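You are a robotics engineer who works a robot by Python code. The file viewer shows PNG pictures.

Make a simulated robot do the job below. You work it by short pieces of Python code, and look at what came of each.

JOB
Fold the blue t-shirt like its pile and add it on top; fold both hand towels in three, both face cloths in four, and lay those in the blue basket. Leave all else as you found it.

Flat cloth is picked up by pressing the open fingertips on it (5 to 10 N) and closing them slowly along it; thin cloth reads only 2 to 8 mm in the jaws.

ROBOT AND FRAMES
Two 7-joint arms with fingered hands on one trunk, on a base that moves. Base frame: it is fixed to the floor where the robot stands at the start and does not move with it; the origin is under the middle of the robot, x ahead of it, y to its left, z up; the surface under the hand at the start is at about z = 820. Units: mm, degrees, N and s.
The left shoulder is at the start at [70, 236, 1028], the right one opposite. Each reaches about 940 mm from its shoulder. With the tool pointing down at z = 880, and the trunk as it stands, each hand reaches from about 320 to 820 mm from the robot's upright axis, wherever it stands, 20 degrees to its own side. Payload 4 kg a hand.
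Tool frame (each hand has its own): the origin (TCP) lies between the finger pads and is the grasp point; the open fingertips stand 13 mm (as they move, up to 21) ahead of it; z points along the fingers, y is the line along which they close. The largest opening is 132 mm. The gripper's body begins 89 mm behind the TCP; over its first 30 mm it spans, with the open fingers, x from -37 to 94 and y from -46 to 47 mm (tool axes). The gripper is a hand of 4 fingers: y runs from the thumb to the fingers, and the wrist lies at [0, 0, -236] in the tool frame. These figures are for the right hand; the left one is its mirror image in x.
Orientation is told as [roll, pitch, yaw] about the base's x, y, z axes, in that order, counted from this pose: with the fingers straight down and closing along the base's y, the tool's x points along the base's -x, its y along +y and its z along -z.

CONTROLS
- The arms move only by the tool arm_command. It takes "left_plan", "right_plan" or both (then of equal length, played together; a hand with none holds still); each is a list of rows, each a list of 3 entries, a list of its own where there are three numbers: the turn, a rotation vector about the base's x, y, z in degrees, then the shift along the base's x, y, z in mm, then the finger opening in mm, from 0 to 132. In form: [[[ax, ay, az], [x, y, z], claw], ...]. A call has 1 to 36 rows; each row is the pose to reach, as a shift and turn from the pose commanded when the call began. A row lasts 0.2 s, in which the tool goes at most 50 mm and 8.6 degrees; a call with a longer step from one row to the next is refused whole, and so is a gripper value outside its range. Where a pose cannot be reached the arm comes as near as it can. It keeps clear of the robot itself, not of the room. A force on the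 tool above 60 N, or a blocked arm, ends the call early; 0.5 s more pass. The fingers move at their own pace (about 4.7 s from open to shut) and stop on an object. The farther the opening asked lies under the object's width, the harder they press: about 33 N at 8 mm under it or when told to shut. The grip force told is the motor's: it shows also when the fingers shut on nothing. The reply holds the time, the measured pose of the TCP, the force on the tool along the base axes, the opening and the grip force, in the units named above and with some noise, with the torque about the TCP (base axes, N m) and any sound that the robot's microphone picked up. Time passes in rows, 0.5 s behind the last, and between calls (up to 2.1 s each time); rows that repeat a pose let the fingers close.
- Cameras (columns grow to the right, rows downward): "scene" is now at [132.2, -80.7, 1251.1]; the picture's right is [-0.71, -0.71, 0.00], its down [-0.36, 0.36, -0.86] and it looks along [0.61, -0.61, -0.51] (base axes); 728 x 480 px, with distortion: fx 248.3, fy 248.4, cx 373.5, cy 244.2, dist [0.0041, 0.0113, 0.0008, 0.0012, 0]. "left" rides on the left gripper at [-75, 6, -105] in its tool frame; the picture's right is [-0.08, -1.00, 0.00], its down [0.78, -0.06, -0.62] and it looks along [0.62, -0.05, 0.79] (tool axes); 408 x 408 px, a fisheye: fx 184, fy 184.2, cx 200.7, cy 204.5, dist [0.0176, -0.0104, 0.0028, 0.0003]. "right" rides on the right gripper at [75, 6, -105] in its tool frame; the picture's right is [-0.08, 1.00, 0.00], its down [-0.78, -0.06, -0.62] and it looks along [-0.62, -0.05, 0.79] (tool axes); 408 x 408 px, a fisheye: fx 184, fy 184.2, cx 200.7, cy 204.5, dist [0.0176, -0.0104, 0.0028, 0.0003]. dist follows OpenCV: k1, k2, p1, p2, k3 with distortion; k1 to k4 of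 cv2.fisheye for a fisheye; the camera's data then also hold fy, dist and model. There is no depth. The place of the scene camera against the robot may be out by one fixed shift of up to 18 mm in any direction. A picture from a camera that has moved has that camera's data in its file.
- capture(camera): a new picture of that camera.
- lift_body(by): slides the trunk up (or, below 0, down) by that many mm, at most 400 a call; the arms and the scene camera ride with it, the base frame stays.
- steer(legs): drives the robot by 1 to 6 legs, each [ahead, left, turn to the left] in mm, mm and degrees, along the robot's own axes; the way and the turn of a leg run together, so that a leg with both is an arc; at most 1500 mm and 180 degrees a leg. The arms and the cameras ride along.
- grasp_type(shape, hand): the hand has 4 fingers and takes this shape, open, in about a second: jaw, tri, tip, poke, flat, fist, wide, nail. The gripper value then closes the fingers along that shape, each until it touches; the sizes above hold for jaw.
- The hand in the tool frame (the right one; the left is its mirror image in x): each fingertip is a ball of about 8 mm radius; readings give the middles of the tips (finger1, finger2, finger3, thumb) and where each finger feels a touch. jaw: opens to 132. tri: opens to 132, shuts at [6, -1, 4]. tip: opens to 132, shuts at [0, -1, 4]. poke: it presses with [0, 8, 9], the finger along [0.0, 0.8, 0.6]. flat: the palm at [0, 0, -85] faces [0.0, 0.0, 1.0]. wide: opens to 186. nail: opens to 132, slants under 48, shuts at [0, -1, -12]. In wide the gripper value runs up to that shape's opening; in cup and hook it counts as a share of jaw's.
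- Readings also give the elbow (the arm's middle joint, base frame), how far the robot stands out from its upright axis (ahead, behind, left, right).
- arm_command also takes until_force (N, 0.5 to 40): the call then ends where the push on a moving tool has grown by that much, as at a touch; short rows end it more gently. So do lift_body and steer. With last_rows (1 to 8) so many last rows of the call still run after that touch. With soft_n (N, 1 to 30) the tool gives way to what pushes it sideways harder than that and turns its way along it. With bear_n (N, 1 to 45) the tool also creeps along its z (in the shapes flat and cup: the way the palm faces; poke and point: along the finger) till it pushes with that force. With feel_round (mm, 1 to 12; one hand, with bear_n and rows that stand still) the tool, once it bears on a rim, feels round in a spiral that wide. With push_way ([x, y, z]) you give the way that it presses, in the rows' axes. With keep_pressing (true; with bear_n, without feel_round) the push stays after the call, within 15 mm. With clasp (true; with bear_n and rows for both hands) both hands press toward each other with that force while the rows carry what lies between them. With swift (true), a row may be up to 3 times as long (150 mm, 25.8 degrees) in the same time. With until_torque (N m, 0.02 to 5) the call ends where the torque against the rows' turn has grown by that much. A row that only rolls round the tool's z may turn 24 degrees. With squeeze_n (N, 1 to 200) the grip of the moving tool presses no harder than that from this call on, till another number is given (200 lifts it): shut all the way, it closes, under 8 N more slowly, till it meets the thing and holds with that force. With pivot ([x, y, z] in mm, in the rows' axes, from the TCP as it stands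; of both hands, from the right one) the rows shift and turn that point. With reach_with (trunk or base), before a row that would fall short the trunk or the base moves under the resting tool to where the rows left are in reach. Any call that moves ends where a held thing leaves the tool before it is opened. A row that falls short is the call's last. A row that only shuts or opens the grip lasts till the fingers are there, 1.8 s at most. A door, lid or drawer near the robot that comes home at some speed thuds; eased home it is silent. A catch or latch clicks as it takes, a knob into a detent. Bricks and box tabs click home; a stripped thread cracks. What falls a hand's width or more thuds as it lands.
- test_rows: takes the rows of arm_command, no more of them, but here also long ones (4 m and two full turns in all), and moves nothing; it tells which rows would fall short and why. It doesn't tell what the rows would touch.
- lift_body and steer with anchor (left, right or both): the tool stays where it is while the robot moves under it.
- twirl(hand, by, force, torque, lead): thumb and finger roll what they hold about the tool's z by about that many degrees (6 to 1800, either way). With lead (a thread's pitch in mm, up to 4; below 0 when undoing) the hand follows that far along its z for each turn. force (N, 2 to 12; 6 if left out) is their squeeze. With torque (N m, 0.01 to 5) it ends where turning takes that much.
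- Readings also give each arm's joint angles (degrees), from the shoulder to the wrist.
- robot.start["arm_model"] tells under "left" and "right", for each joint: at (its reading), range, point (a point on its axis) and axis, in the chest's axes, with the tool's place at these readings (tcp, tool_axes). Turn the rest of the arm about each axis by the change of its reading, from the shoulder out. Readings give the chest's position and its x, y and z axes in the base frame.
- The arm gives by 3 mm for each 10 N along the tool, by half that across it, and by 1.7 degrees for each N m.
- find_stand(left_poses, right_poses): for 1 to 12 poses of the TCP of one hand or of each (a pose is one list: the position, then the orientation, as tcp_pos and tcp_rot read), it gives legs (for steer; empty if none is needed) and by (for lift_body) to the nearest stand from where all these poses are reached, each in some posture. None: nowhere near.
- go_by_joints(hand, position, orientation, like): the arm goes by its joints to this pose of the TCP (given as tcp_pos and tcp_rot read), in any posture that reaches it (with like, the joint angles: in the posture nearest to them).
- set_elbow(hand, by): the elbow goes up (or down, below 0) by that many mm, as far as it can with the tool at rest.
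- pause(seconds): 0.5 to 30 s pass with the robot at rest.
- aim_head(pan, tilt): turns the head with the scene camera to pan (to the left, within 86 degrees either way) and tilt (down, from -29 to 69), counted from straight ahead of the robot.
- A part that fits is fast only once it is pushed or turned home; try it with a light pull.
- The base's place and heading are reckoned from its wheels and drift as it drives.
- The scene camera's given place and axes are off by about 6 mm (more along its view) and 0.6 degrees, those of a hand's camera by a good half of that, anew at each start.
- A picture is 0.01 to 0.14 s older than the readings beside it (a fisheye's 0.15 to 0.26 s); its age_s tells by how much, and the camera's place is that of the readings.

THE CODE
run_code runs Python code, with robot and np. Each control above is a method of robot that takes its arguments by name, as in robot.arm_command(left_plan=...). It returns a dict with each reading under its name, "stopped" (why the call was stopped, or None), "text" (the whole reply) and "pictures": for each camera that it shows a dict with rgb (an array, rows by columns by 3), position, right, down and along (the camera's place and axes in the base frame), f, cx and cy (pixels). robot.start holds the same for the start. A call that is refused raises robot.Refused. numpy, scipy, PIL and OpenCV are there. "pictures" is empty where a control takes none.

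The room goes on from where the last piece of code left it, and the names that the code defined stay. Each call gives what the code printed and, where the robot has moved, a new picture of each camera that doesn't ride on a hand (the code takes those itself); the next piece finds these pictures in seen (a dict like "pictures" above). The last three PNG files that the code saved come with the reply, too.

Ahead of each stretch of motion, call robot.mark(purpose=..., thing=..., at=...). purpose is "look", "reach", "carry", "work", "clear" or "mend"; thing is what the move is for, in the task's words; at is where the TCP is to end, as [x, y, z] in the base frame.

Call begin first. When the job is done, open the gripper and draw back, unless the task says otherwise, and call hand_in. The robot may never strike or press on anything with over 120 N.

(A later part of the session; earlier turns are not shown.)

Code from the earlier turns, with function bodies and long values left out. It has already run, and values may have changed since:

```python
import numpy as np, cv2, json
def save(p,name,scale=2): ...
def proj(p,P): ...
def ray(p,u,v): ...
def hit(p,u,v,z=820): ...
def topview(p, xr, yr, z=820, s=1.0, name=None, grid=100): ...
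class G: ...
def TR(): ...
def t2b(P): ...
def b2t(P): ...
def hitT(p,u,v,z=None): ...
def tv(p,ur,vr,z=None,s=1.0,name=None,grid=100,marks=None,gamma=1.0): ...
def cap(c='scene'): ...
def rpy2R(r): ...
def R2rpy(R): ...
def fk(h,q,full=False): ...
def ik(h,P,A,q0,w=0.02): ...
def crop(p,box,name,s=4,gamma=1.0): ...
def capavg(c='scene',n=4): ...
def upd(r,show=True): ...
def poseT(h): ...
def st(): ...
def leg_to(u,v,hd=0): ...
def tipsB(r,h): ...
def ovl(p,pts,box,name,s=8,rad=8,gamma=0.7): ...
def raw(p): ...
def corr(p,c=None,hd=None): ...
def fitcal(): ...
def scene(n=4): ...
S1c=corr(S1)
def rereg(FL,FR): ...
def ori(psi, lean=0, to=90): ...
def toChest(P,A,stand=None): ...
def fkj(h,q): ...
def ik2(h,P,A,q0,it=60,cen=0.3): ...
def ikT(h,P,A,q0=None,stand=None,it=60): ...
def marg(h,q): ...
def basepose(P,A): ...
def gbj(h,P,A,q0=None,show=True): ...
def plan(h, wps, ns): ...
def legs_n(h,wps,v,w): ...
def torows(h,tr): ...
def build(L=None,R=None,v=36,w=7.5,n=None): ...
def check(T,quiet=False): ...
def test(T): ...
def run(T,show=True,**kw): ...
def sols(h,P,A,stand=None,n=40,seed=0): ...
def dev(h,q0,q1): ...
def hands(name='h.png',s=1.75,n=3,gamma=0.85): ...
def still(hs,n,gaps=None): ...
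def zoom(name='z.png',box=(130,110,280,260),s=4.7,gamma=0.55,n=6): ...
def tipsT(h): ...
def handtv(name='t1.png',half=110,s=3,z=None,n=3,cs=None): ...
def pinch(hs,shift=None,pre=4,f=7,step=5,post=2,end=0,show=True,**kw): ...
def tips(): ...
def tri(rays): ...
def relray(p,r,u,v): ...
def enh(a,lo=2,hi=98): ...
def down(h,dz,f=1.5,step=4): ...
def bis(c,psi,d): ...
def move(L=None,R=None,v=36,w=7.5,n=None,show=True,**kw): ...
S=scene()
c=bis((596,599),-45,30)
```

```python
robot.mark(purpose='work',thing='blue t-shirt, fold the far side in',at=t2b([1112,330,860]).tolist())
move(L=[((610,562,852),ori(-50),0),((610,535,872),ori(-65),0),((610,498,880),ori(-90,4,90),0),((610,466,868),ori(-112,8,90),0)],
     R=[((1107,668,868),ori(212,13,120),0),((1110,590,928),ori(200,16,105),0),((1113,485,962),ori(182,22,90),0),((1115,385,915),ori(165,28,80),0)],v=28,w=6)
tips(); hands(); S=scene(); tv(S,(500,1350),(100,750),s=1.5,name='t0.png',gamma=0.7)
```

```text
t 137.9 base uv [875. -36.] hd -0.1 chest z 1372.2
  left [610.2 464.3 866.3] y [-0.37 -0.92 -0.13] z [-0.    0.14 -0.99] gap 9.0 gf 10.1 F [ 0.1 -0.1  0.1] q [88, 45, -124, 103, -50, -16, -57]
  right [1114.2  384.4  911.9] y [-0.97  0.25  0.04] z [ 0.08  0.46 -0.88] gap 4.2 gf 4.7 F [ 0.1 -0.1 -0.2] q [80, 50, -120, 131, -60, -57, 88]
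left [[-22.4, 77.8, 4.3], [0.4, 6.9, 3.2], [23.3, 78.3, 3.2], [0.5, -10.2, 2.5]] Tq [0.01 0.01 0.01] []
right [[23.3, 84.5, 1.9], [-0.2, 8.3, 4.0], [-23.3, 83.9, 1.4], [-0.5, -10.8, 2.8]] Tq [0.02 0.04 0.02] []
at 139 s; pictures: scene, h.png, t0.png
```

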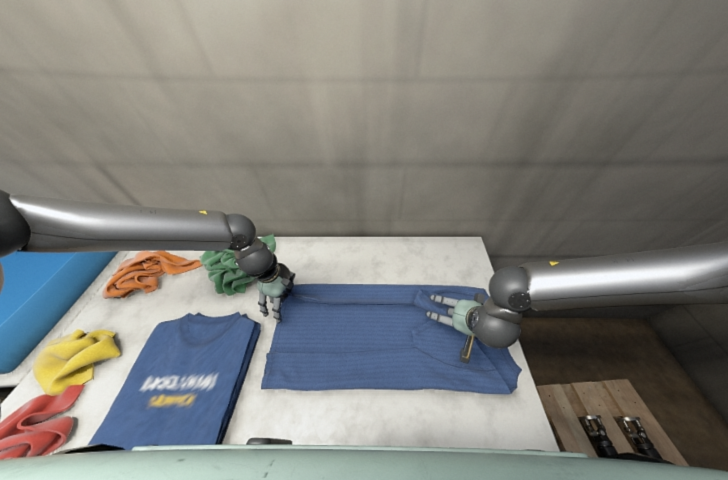

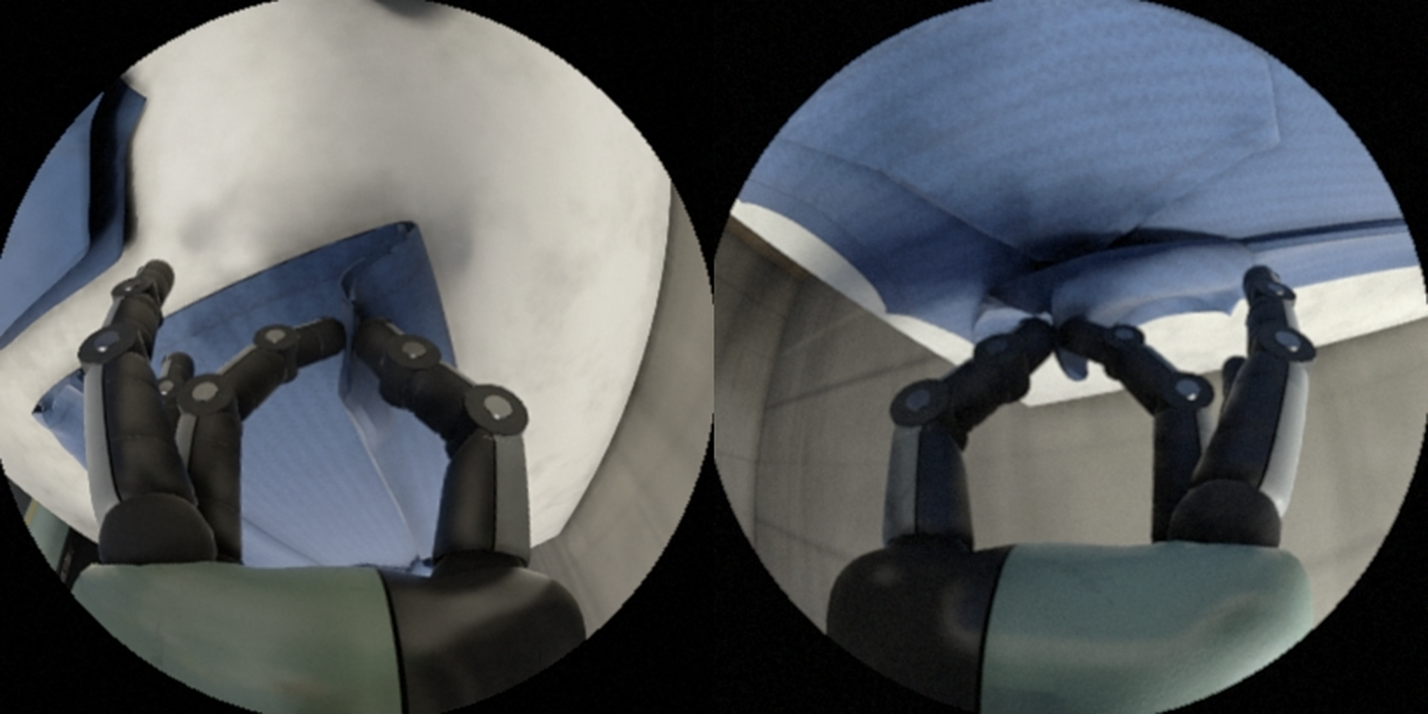

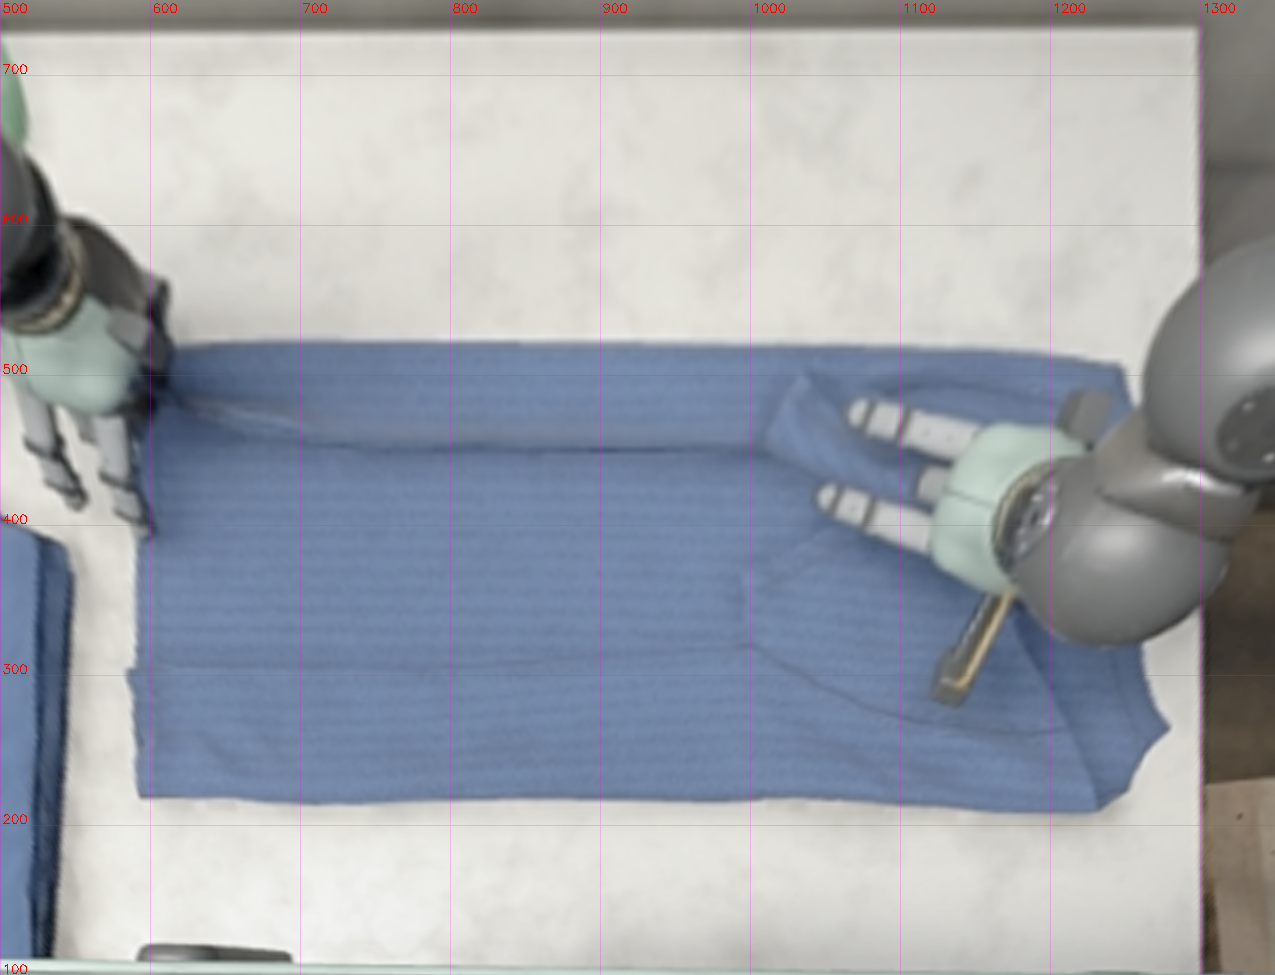

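```python
move(L=[((610,436,856),ori(-108,8,90),0),((609,411,847),ori(-105,8,90),0)],R=[((1116,340,880),ori(165,24,80),0),((1116,303,855),ori(165,20,80),0)],v=18,w=6)
S=scene(); tv(S,(500,1350),(100,750),s=1.5,name='t0.png',gamma=0.7)
```

```text
t 140.9 base uv [875. -36.] hd -0.1 chest z 1373.0
  left [608.6 410.2 847.1] y [-0.26 -0.96 -0.13] z [-0.    0.14 -0.99] gap 9.0 gf 9.9 F [ 0.2 -0.2  0.1] q [84, 49, -125, 110, -48, -24, -50]
  right [1116.6  302.9  855.8] y [-0.97  0.26  0.03] z [ 0.06  0.34 -0.94] gap 4.2 gf 4.0 F [ 0.   0.2 -0.1] q [71, 53, -124, 131, -48, -59, 78]
at 141 s; pictures: scene, t0.png
```

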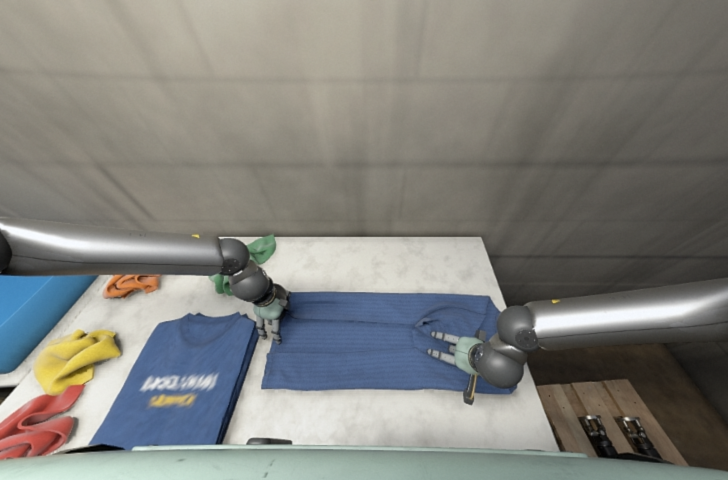

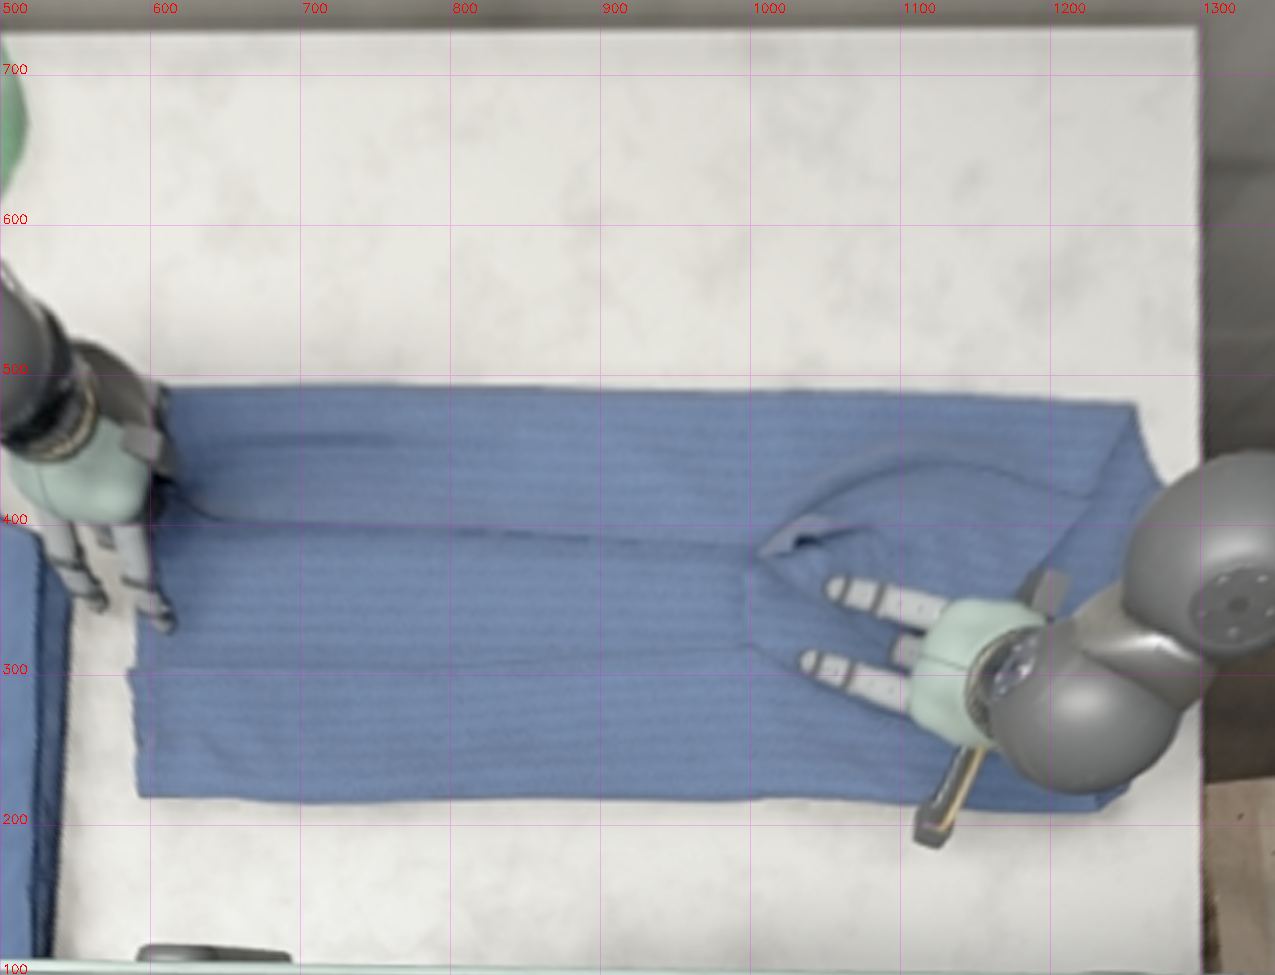

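```python
robot.mark(purpose='clear',thing='blue t-shirt',at=t2b([640,330,950]).tolist())
move(L=[((608,392,846),ori(-100,6,90),30),((606,358,850),ori(-92,4,90),42),((640,330,950),ori(-60),42)],R=[((1116,294,854),None,30),((1114,272,862),ori(165,16,80),42),((1180,330,960),ori(180),42)],n=[6,4,5])
S=scene(); tv(S,(200,1350),(0,750),s=1.2,name='t0.png',gamma=0.7); hands()
```

```text
t 144.7 base uv [875. -36.] hd -0.1 chest z 1372.6
  left [639.4 330.9 949.7] y [ 0.5  -0.87 -0.01] z [-0.    0.01 -1.  ] gap 41.1 gf 0.1 F [-0.1 -0.3  0.1] q [91, 52, -116, 130, -70, -16, 15]
  right [1180.   329.9  959.8] y [-1.   -0.01  0.  ] z [-0.   -0.01 -1.  ] gap 41.6 gf 0.0 F [ 0.  -0.1  0. ] q [93, 66, -115, 130, -71, -13, 60]
at 145 s; pictures: scene, t0.png, h.png
```

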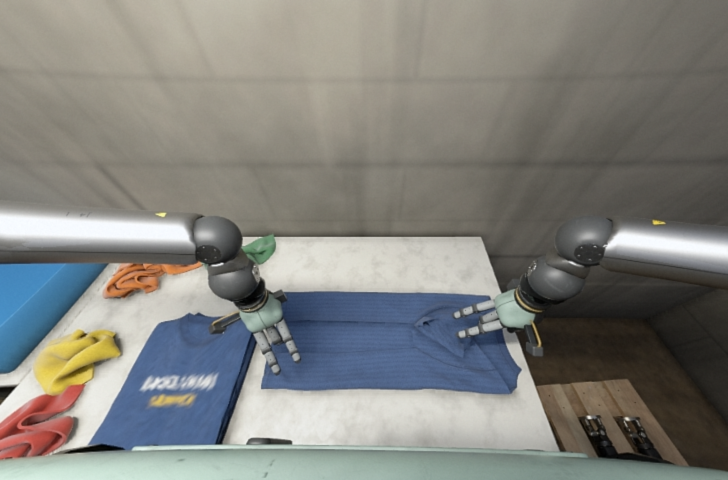

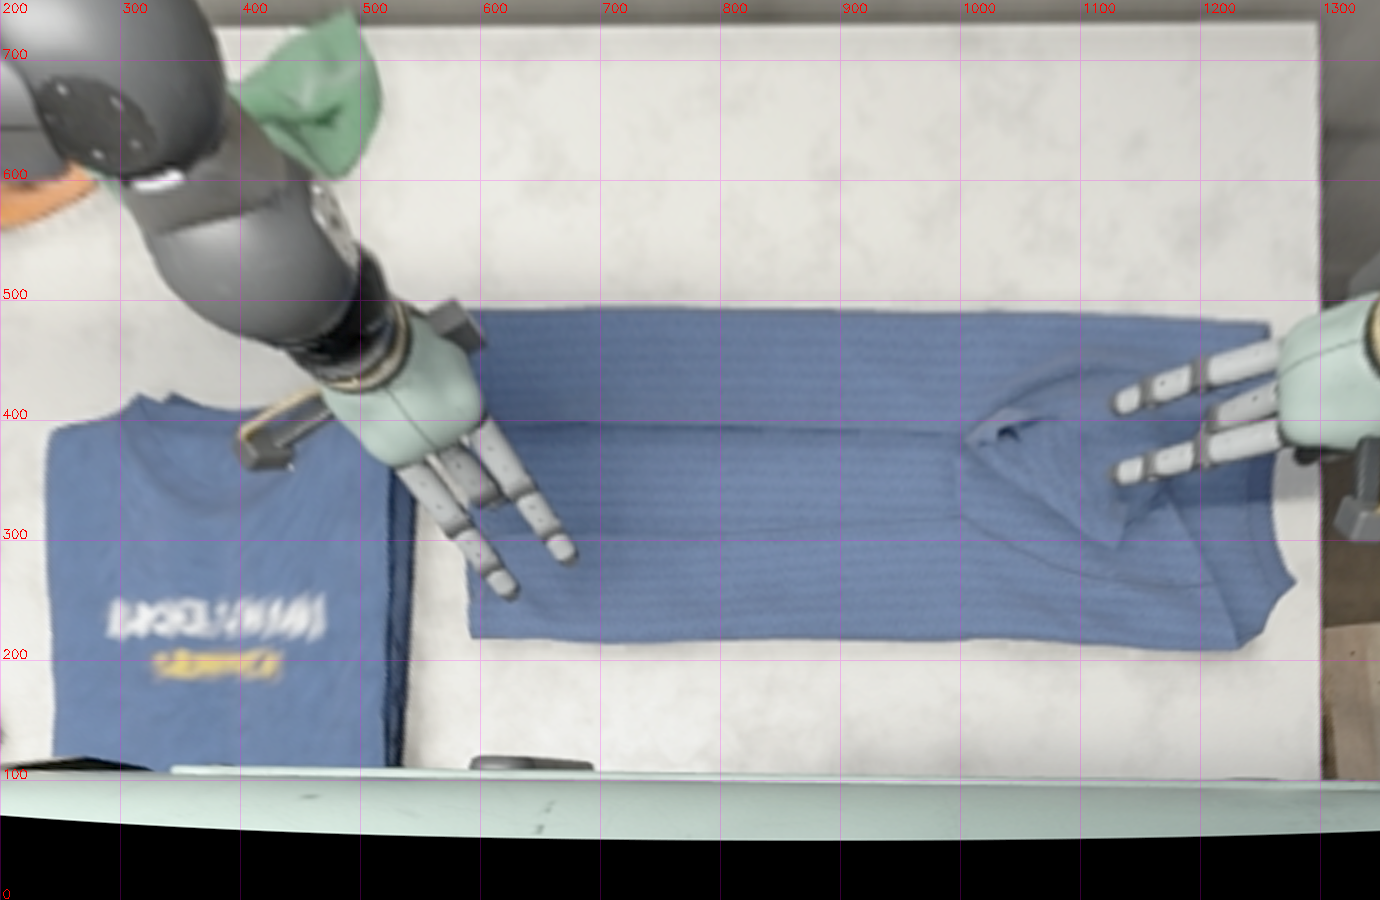

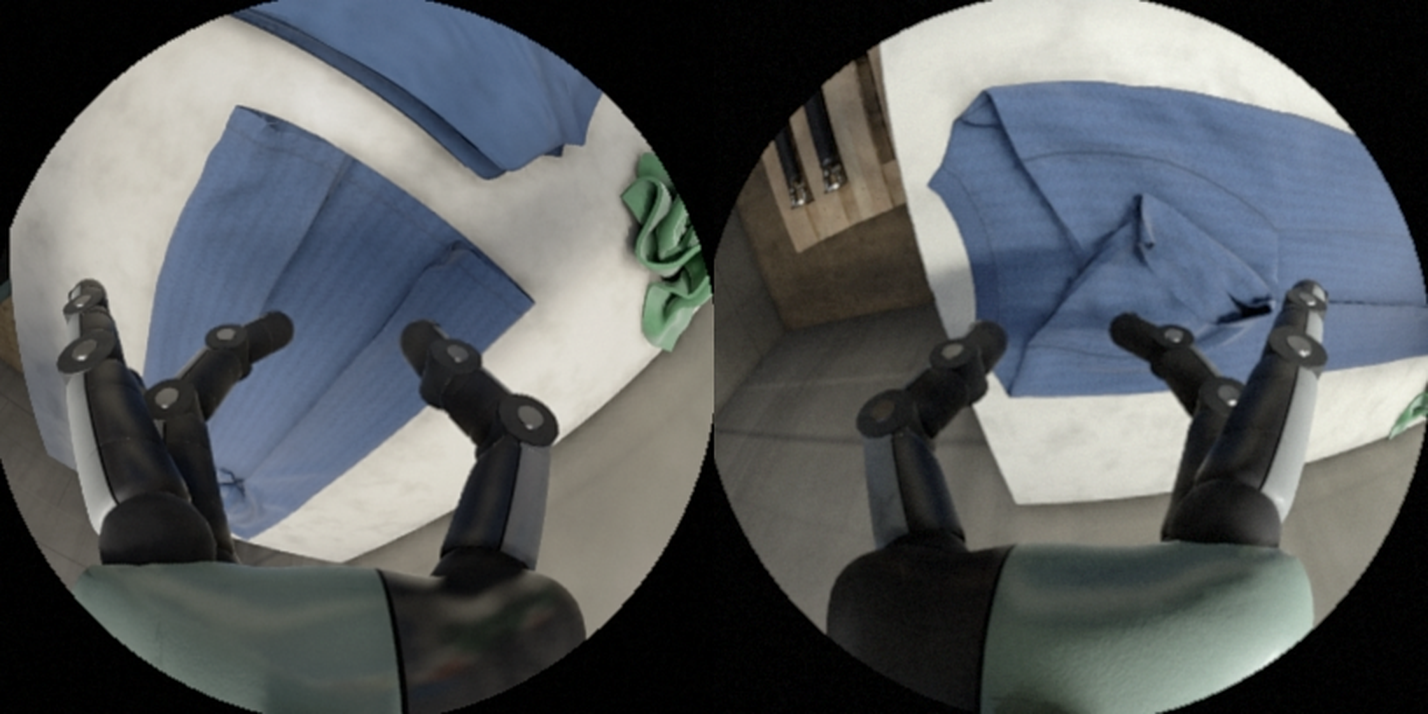

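```python
print('legs',hitT(S1c,443,378,0).round(),hitT(S1c,213,378,0).round())
def seq(h,items,q=None):
    q=np.array(G.r[h+'_joint angles']) if q is None else q
    for stand,P,A in items:
        q,e,ea,ps=ikT(h,P,A,q,stand,it=80); print('  ',h,stand,P,'err',round(e),round(ea),'m',round(marg(h,q)),q.round().astype(int).tolist())
for cz in (1373,1420):
    a=(690,-60,0,cz); b=(920,-60,0,cz)
    seq('left',[(a,(614,241,832),ori(45)),(a,(790,238,1010),ori(10)),(b,(1020,235,1010),ori(10)),(b,(1235,232,850),ori(-35))])
    seq('right',[(a,(614,471,900),ori(250)),(a,(614,471,836),ori(315)),(a,(790,468,1010),ori(350)),(b,(1020,465,1010),ori(350)),(b,(1235,460,850),ori(380))])
```

```text
legs [1256.   35.    0.] [41. 49.  0.]
   left (690, -60, 0, 1373) (614, 241, 832) err 0 0 m 20 [73, 19, -120, 115, -64, -29, 139]
   left (690, -60, 0, 1373) (790, 238, 1010) err 0 0 m 11 [105, -12, -111, 113, -63, 5, 133]
   left (920, -60, 0, 1373) (1020, 235, 1010) err 0 0 m 10 [105, -13, -111, 113, -62, 5, 134]
   left (920, -60, 0, 1373) (1235, 232, 850) err 39 6 m 1 [10, -22, -68, 73, 3, -91, -58]
   right (690, -60, 0, 1373) (614, 471, 900) err 0 0 m 14 [85, -9, -117, 62, -64, 8, 4]
   right (690, -60, 0, 1373) (614, 471, 836) err 0 0 m 11 [76, -12, -118, 50, -62, 4, -68]
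   right (690, -60, 0, 1373) (790, 468, 1010) err 0 0 m 22 [105, 19, -122, 97, -62, 11, -94]
   right (920, -60, 0, 1373) (1020, 465, 1010) err 0 0 m 23 [105, 19, -122, 97, -61, 11, -93]
   right (920, -60, 0, 1373) (1235, 460, 850) err 0 0 m 16 [86, 42, -125, 86, -52, -1, -156]
   left (690, -60, 0, 1420) (614, 241, 832) err 0 0 m 22 [63, 21, -116, 107, -62, -34, 129]
   left (690, -60, 0, 1420) (790, 238, 1010) err 0 0 m 10 [96, -13, -113, 109, -65, -2, 130]
   left (920, -60, 0, 1420) (1020, 235, 1010) err 0 0 m 10 [96, -13, -113, 109, -64, -2, 130]
   left (920, -60, 0, 1420) (1235, 232, 850) err 40 6 m 1 [13, -22, -65, 64, -21, -84, -36]
   right (690, -60, 0, 1420) (614, 471, 900) err 0 0 m 12 [78, -11, -116, 53, -64, 4, -2]
   right (690, -60, 0, 1420) (614, 471, 836) err 0 0 m 7 [68, -16, -118, 36, -61, 4, -76]
   right (690, -60, 0, 1420) (790, 468, 1010) err 0 0 m 22 [98, 19, -121, 93, -62, 6, -96]
   right (920, -60, 0, 1420) (1020, 465, 1010) err 0 0 m 23 [98, 19, -121, 94, -61, 6, -96]
   right (920, -60, 0, 1420) (1235, 460, 850) err 0 0 m 15 [80, 39, -126, 79, -47, 0, -157]
at 145 s; pictures: none, as the robot has not moved
```

```python
q0=np.array([105,-13,-111,113,-62,5,134.])
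for b in [(935,-80,0,1373),(935,-120,0,1373),(935,-100,-10,1373),(935,-100,-20,1373),(1000,-190,0,1340)]:
    for lean in (0,15,30):
        seq('left',[(b,(1235,232,850),ori(-35,lean,0))],q0)
    seq('right',[(b,(1235,460,850),ori(10))],np.array([86,42,-125,86,-52,-1,-140.]))
```

```text
left (935, -80, 0, 1373) (1235, 232, 850) err 53 7 m 1 [44, -22, -84, 60, -76, -47, 35]
   left (935, -80, 0, 1373) (1235, 232, 850) err 3 1 m 1 [38, -22, -75, 60, -67, -52, 20]
   left (935, -80, 0, 1373) (1235, 232, 850) err 0 0 m 11 [57, -12, -104, 77, -43, -25, 38]
   right (935, -80, 0, 1373) (1235, 460, 850) err 0 0 m 25 [83, 40, -120, 81, -55, 0, -147]
   left (935, -120, 0, 1373) (1235, 232, 850) err 53 8 m 1 [48, -22, -83, 56, -74, -44, 30]
   left (935, -120, 0, 1373) (1235, 232, 850) err 6 1 m 1 [43, -22, -75, 55, -65, -46, 17]
   left (935, -120, 0, 1373) (1235, 232, 850) err 0 0 m 10 [60, -13, -105, 71, -42, -19, 37]
   right (935, -120, 0, 1373) (1235, 460, 850) err 0 0 m 23 [83, 34, -122, 71, -54, 6, -149]
   left (935, -100, -10, 1373) (1235, 232, 850) err 17 4 m 1 [51, -22, -80, 52, -80, -42, 41]
   left (935, -100, -10, 1373) (1235, 232, 850) err 0 0 m 7 [65, -16, -105, 69, -58, -20, 55]
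   left (935, -100, -10, 1373) (1235, 232, 850) err 0 0 m 19 [65, -4, -110, 83, -37, -23, 50]
   right (935, -100, -10, 1373) (1235, 460, 850) err 0 0 m 22 [84, 19, -124, 64, -54, 10, -150]
   left (935, -100, -20, 1373) (1235, 232, 850) err 0 0 m 3 [72, -20, -111, 60, -69, -7, 67]
   left (935, -100, -20, 1373) (1235, 232, 850) err 0 0 m 17 [72, -6, -111, 80, -53, -18, 68]
   left (935, -100, -20, 1373) (1235, 232, 850) err 0 0 m 28 [69, 5, -113, 92, -33, -26, 57]
   right (935, -100, -20, 1373) (1235, 460, 850) err 0 0 m 18 [82, 1, -129, 48, -54, 19, -154]
   left (1000, -190, 0, 1340) (1235, 232, 850) err 20 4 m 1 [60, -22, -84, 51, -80, -31, 33]
   left (1000, -190, 0, 1340) (1235, 232, 850) err 0 0 m 7 [74, -16, -108, 66, -57, -6, 46]
   left (1000, -190, 0, 1340) (1235, 232, 850) err 0 0 m 19 [73, -4, -111, 79, -38, -8, 43]
   right (1000, -190, 0, 1340) (1235, 460, 850) err 0 0 m 21 [85, 17, -126, 52, -57, 18, -149]
at 145 s; pictures: none, as the robot has not moved
```

```python
robot.mark(purpose='reach',thing='blue t-shirt, hem corners',at=t2b([615,243,838]).tolist())
upd(robot.steer(legs=[leg_to(680,-95)]),False)
move(L=[((540,250,935),ori(-5),50),((616,243,878),ori(45,1,45),50)],R=[((790,420,950),ori(250),50),((616,469,882),ori(315,1,315),50)])
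handtv(z=824)
```

```text
t 151.8 base uv [680. -91.] hd 0.1 chest z 1370.6
  left [616.3 242.5 878.3] y [0.71 0.71 0.02] z [ 0.01  0.01 -1.  ] gap 49.3 gf 0.0 F [-0.1 -0.3  0.1] q [77, 20, -113, 118, -70, -24, 141]
  right [617.  468.9 881. ] y [ 0.71 -0.71  0.02] z [ 0.02 -0.02 -1.  ] gap 49.1 gf 0.1 F [ 0.1 -0.2  0. ] q [85, -13, -125, 54, -60, 16, -63]
at 152 s; pictures: scene, t1.png
```

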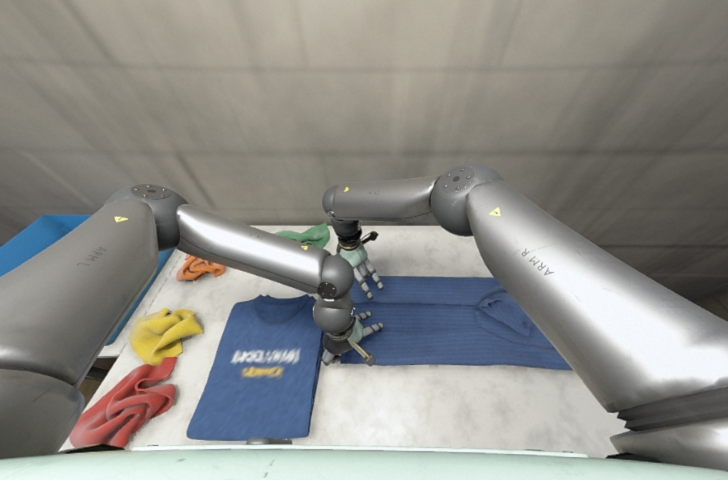

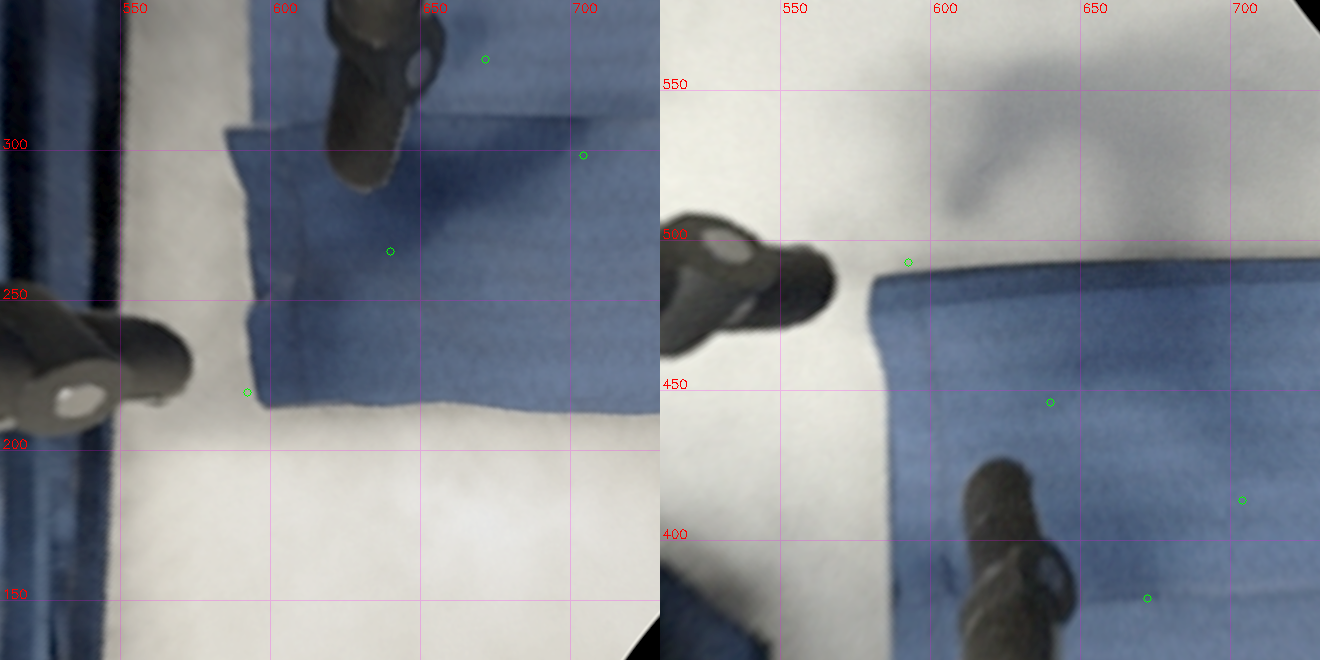

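```python
move(L=[((620,238,838),ori(45,3,45),50)],R=[((609,464,842),ori(315,3,315),50)],v=12,show=False)
pinch(['left','right'],{'left':(5,5,0),'right':(5,-5,0)},pre=4,f=5,end=0,post=2,squeeze_n=12)
tips(); zoom(box=(110,100,300,290),s=3.7)
```

```text
t 160.6 base uv [680. -91.] hd 0.1 chest z 1372.7
  left [624.4 243.3 832.6] y [0.71 0.7  0.05] z [ 0.03  0.04 -1.  ] gap 10.8 gf 11.5 F [-0.6 -1.4  5.1] q [72, 19, -116, 112, -64, -30, 135]
  right [612.8 459.4 835.3] y [ 0.71 -0.71  0.05] z [ 0.03 -0.03 -1.  ] gap 10.8 gf 11.7 F [-0.5  0.4  4.6] q [76, -17, -124, 41, -62, 14, -70]
   > left_touch: [-, -, -, [-3.3, -12.4, 12.9]]
   > right_touch: [-, -, -, [1.1, -15.3, 14.7]]
left [[-22.9, 87.1, 0.4], [-0.1, 6.9, 2.9], [22.6, 78.3, 4.4], [0.4, -12.3, 2.6]] Tq [ 0.03 -0.01  0.01] [('left_touch', [None, None, None, [-3.3, -12.4, 12.9]])]
right [[23.1, 86.2, 0.7], [-0.9, 6.0, 1.2], [-22.8, 79.0, 3.5], [0.6, -12.9, 1.9]] Tq [ 0.03 -0.01  0.  ] [('right_touch', [None, None, None, [1.1, -15.3, 14.7]])]
at 161 s; pictures: scene, z.png
```

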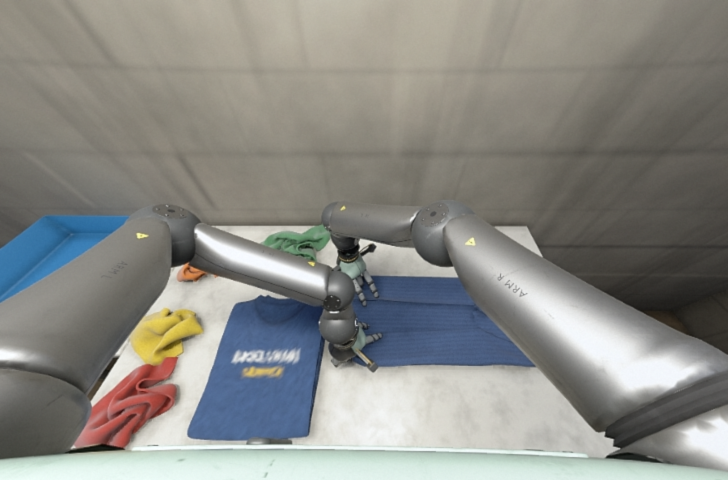

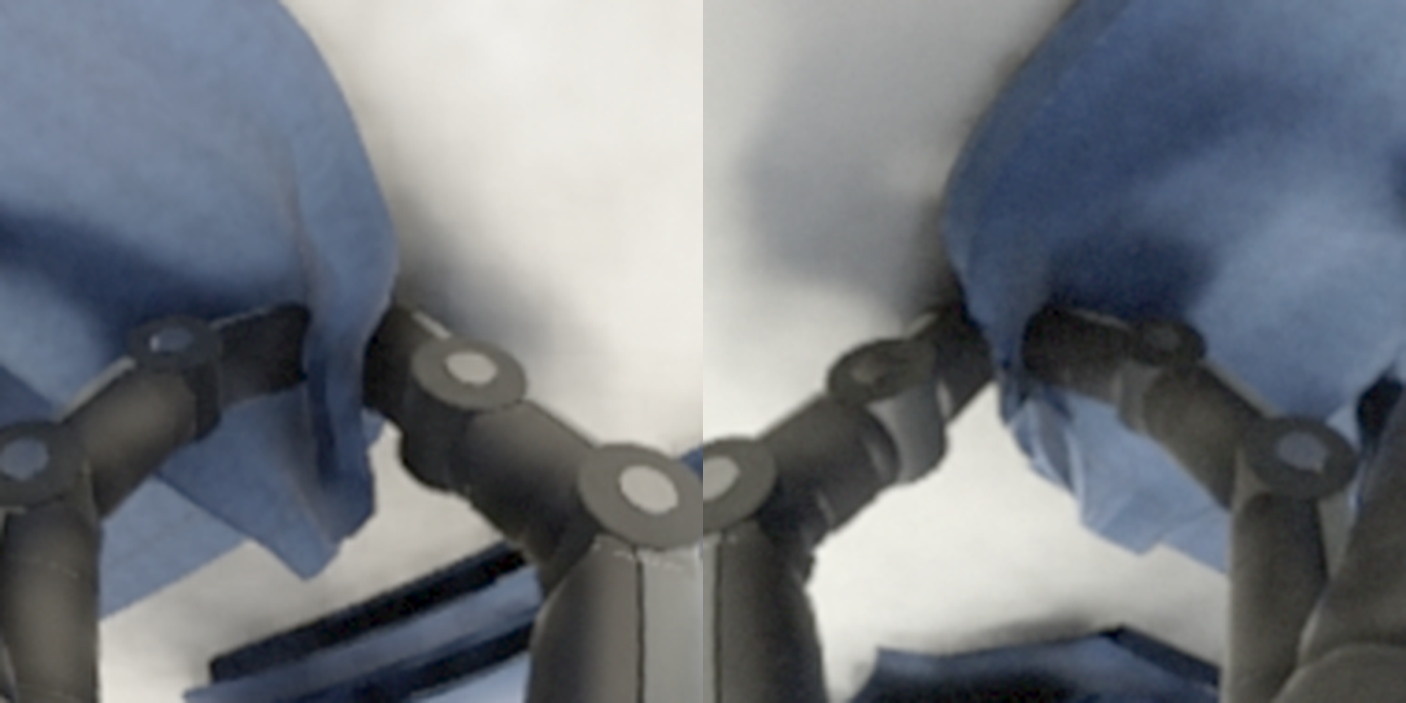

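```python
robot.mark(purpose='work',thing='blue t-shirt, fold the hem up to the collar',at=t2b([1235,235,850]).tolist())
move(L=[((634,241,862),ori(42),0),((700,239,955),ori(28),0),((800,237,1015),ori(10,6,0),0)],R=[((628,461,864),ori(318),0),((698,462,957),ori(332),0),((800,461,1018),ori(350),0)],v=28,w=6)
tips(); hands()
```

```text
t 164.2 base uv [680. -91.] hd 0.1 chest z 1373.7
  left [ 801.3  236.7 1012.7] y [0.98 0.18 0.11] z [ 0.11 -0.   -0.99] gap 10.3 gf 11.5 F [ 0.  -0.1  0. ] q [94, -5, -103, 110, -71, -3, 125]
  right [ 802.2  460.  1016.5] y [ 0.99 -0.17  0.  ] z [ 0.   -0.01 -1.  ] gap 10.3 gf 11.7 F [ 0.   0.  -0.3] q [105, 21, -120, 94, -65, 12, -99]
left [[-22.9, 87.1, 0.4], [-0.1, 6.9, 2.9], [22.6, 78.3, 4.4], [0.4, -12.3, 2.6]] Tq [ 0.05 -0.    0.02] []
right [[23.1, 77.9, 4.3], [-0.9, 6.0, 1.2], [-23.1, 77.6, 3.9], [0.6, -12.9, 1.9]] Tq [-0.    0.01 -0.01] []
at 164 s; pictures: scene, h.png
```

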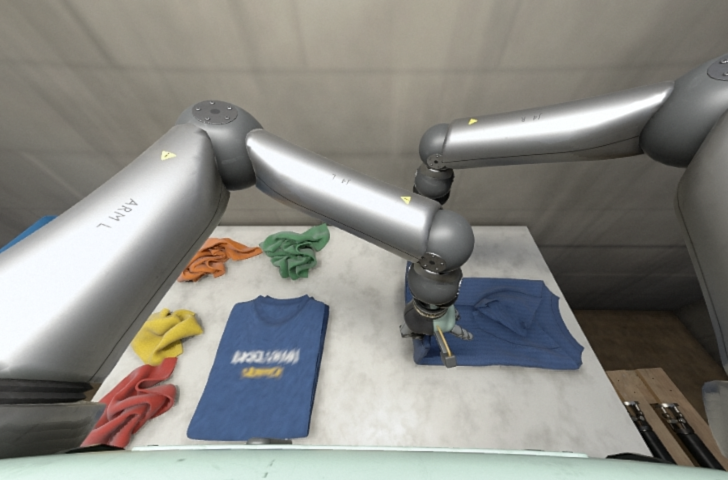

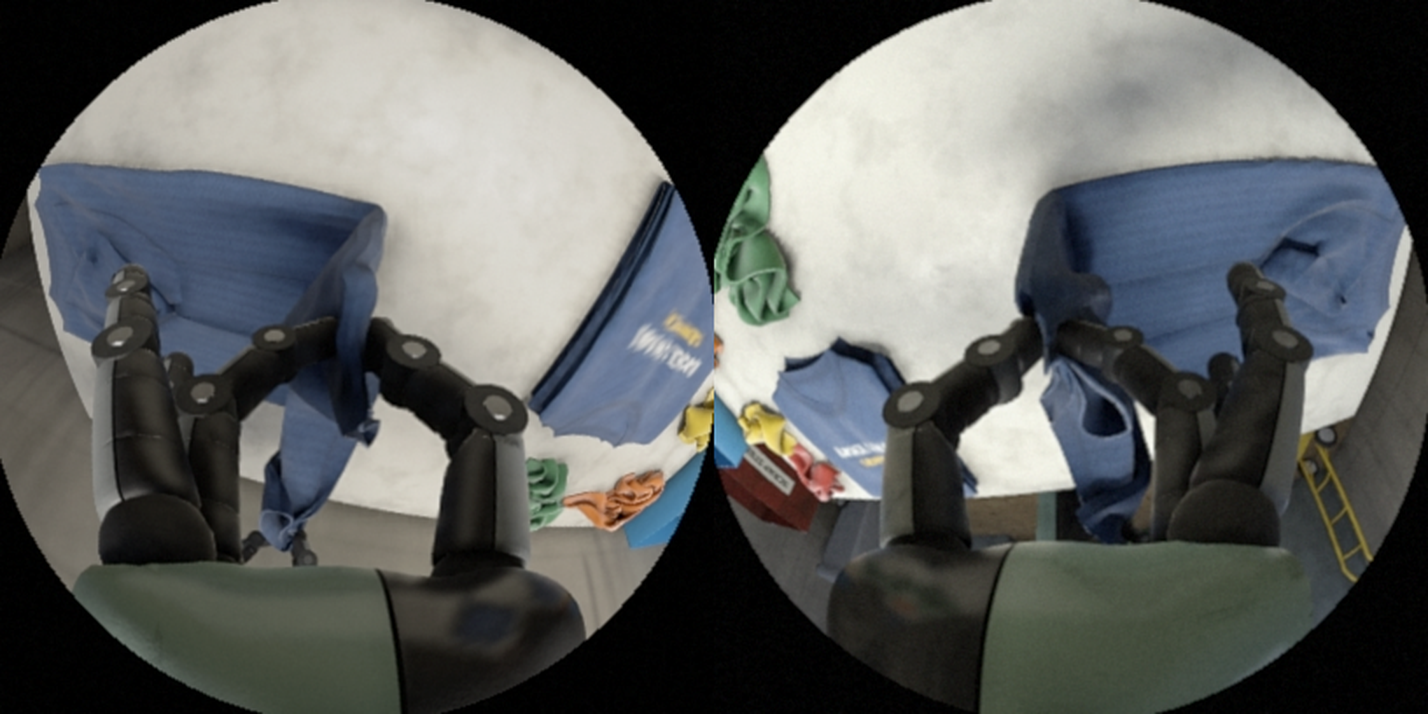

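```python
move(L=[((815,228,1018),ori(5,9,0),0)],R=[((815,470,1021),ori(355),0)],n=[3],show=False)
upd(robot.steer(legs=[leg_to(928,-95)]))
hands(); S=scene(); tv(S,(700,1350),(100,650),s=1.6,name='t0.png',gamma=0.7)
```

```text
t 168.2 base uv [923. -99.] hd 0.2 chest z 1374.0
  left [1058.   223.3 1018.3] y [0.98 0.08 0.15] z [ 0.15  0.   -0.99] gap 10.3 gf 11.4 F [-0.1 -0.1 -0.1] q [95, -6, -102, 111, -68, -4, 121]
  right [1058.   465.3 1020.2] y [ 1.   -0.09 -0.  ] z [-0.  0. -1.] gap 10.3 gf 12.4 F [ 0.3 -0.3 -0.3] q [106, 22, -121, 92, -64, 13, -106]
at 169 s; pictures: scene, h.png, t0.png
```

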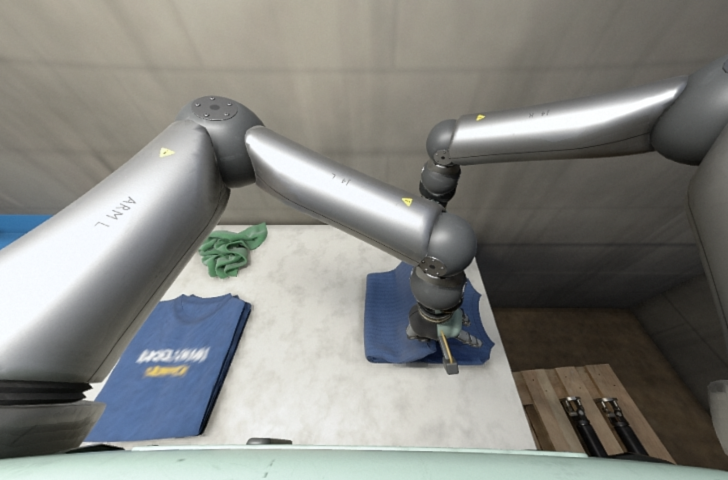

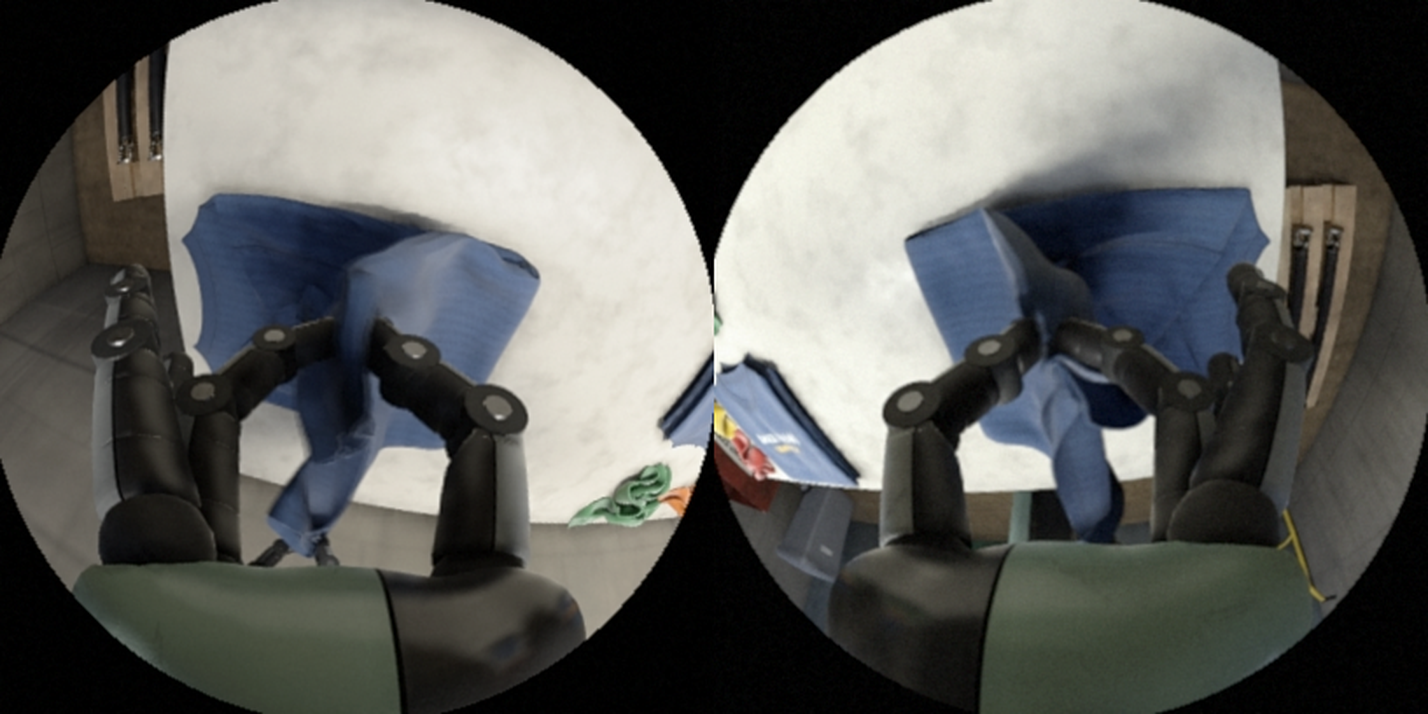

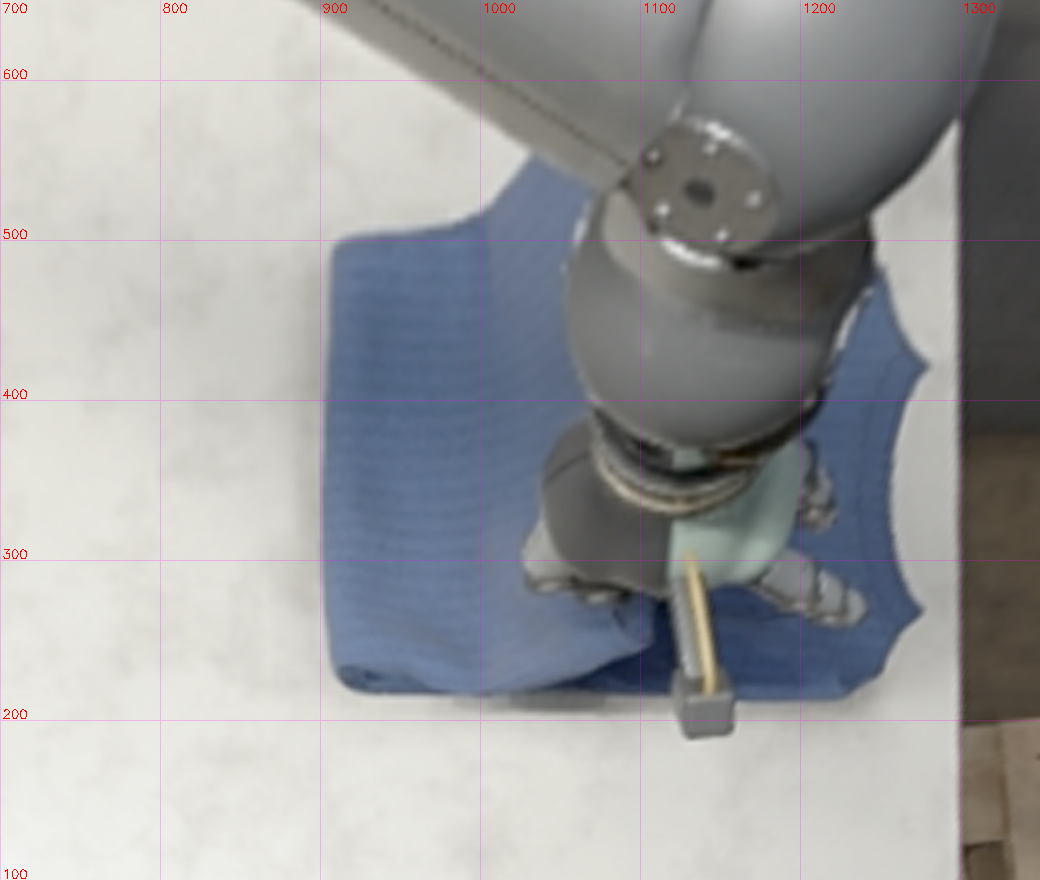

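```python
move(L=[((1140,228,945),ori(-8,20,0),0),((1195,229,872),ori(-18,26,0),0)],R=[((1140,470,947),ori(365),0),((1195,471,874),ori(372),0)],v=24,w=6)
hands(); S=scene(); tv(S,(700,1350),(100,650),s=1.6,name='t0.png',gamma=0.7)
```

```text
t 170.8 base uv [923. -99.] hd 0.2 chest z 1374.4
  left [1193.5  229.3  871.6] y [ 0.85 -0.31  0.42] z [ 0.44 -0.   -0.9 ] gap 8.6 gf 11.6 F [-0.3  0.2  0.3] q [74, -14, -116, 84, -40, -17, 74]
  right [1194.4  471.1  874.4] y [ 0.98  0.21 -0.  ] z [-0.    0.01 -1.  ] gap 10.3 gf 11.5 F [ 0.1 -0.3 -0.2] q [90, 34, -128, 81, -53, 5, -142]
at 171 s; pictures: scene, h.png, t0.png
```

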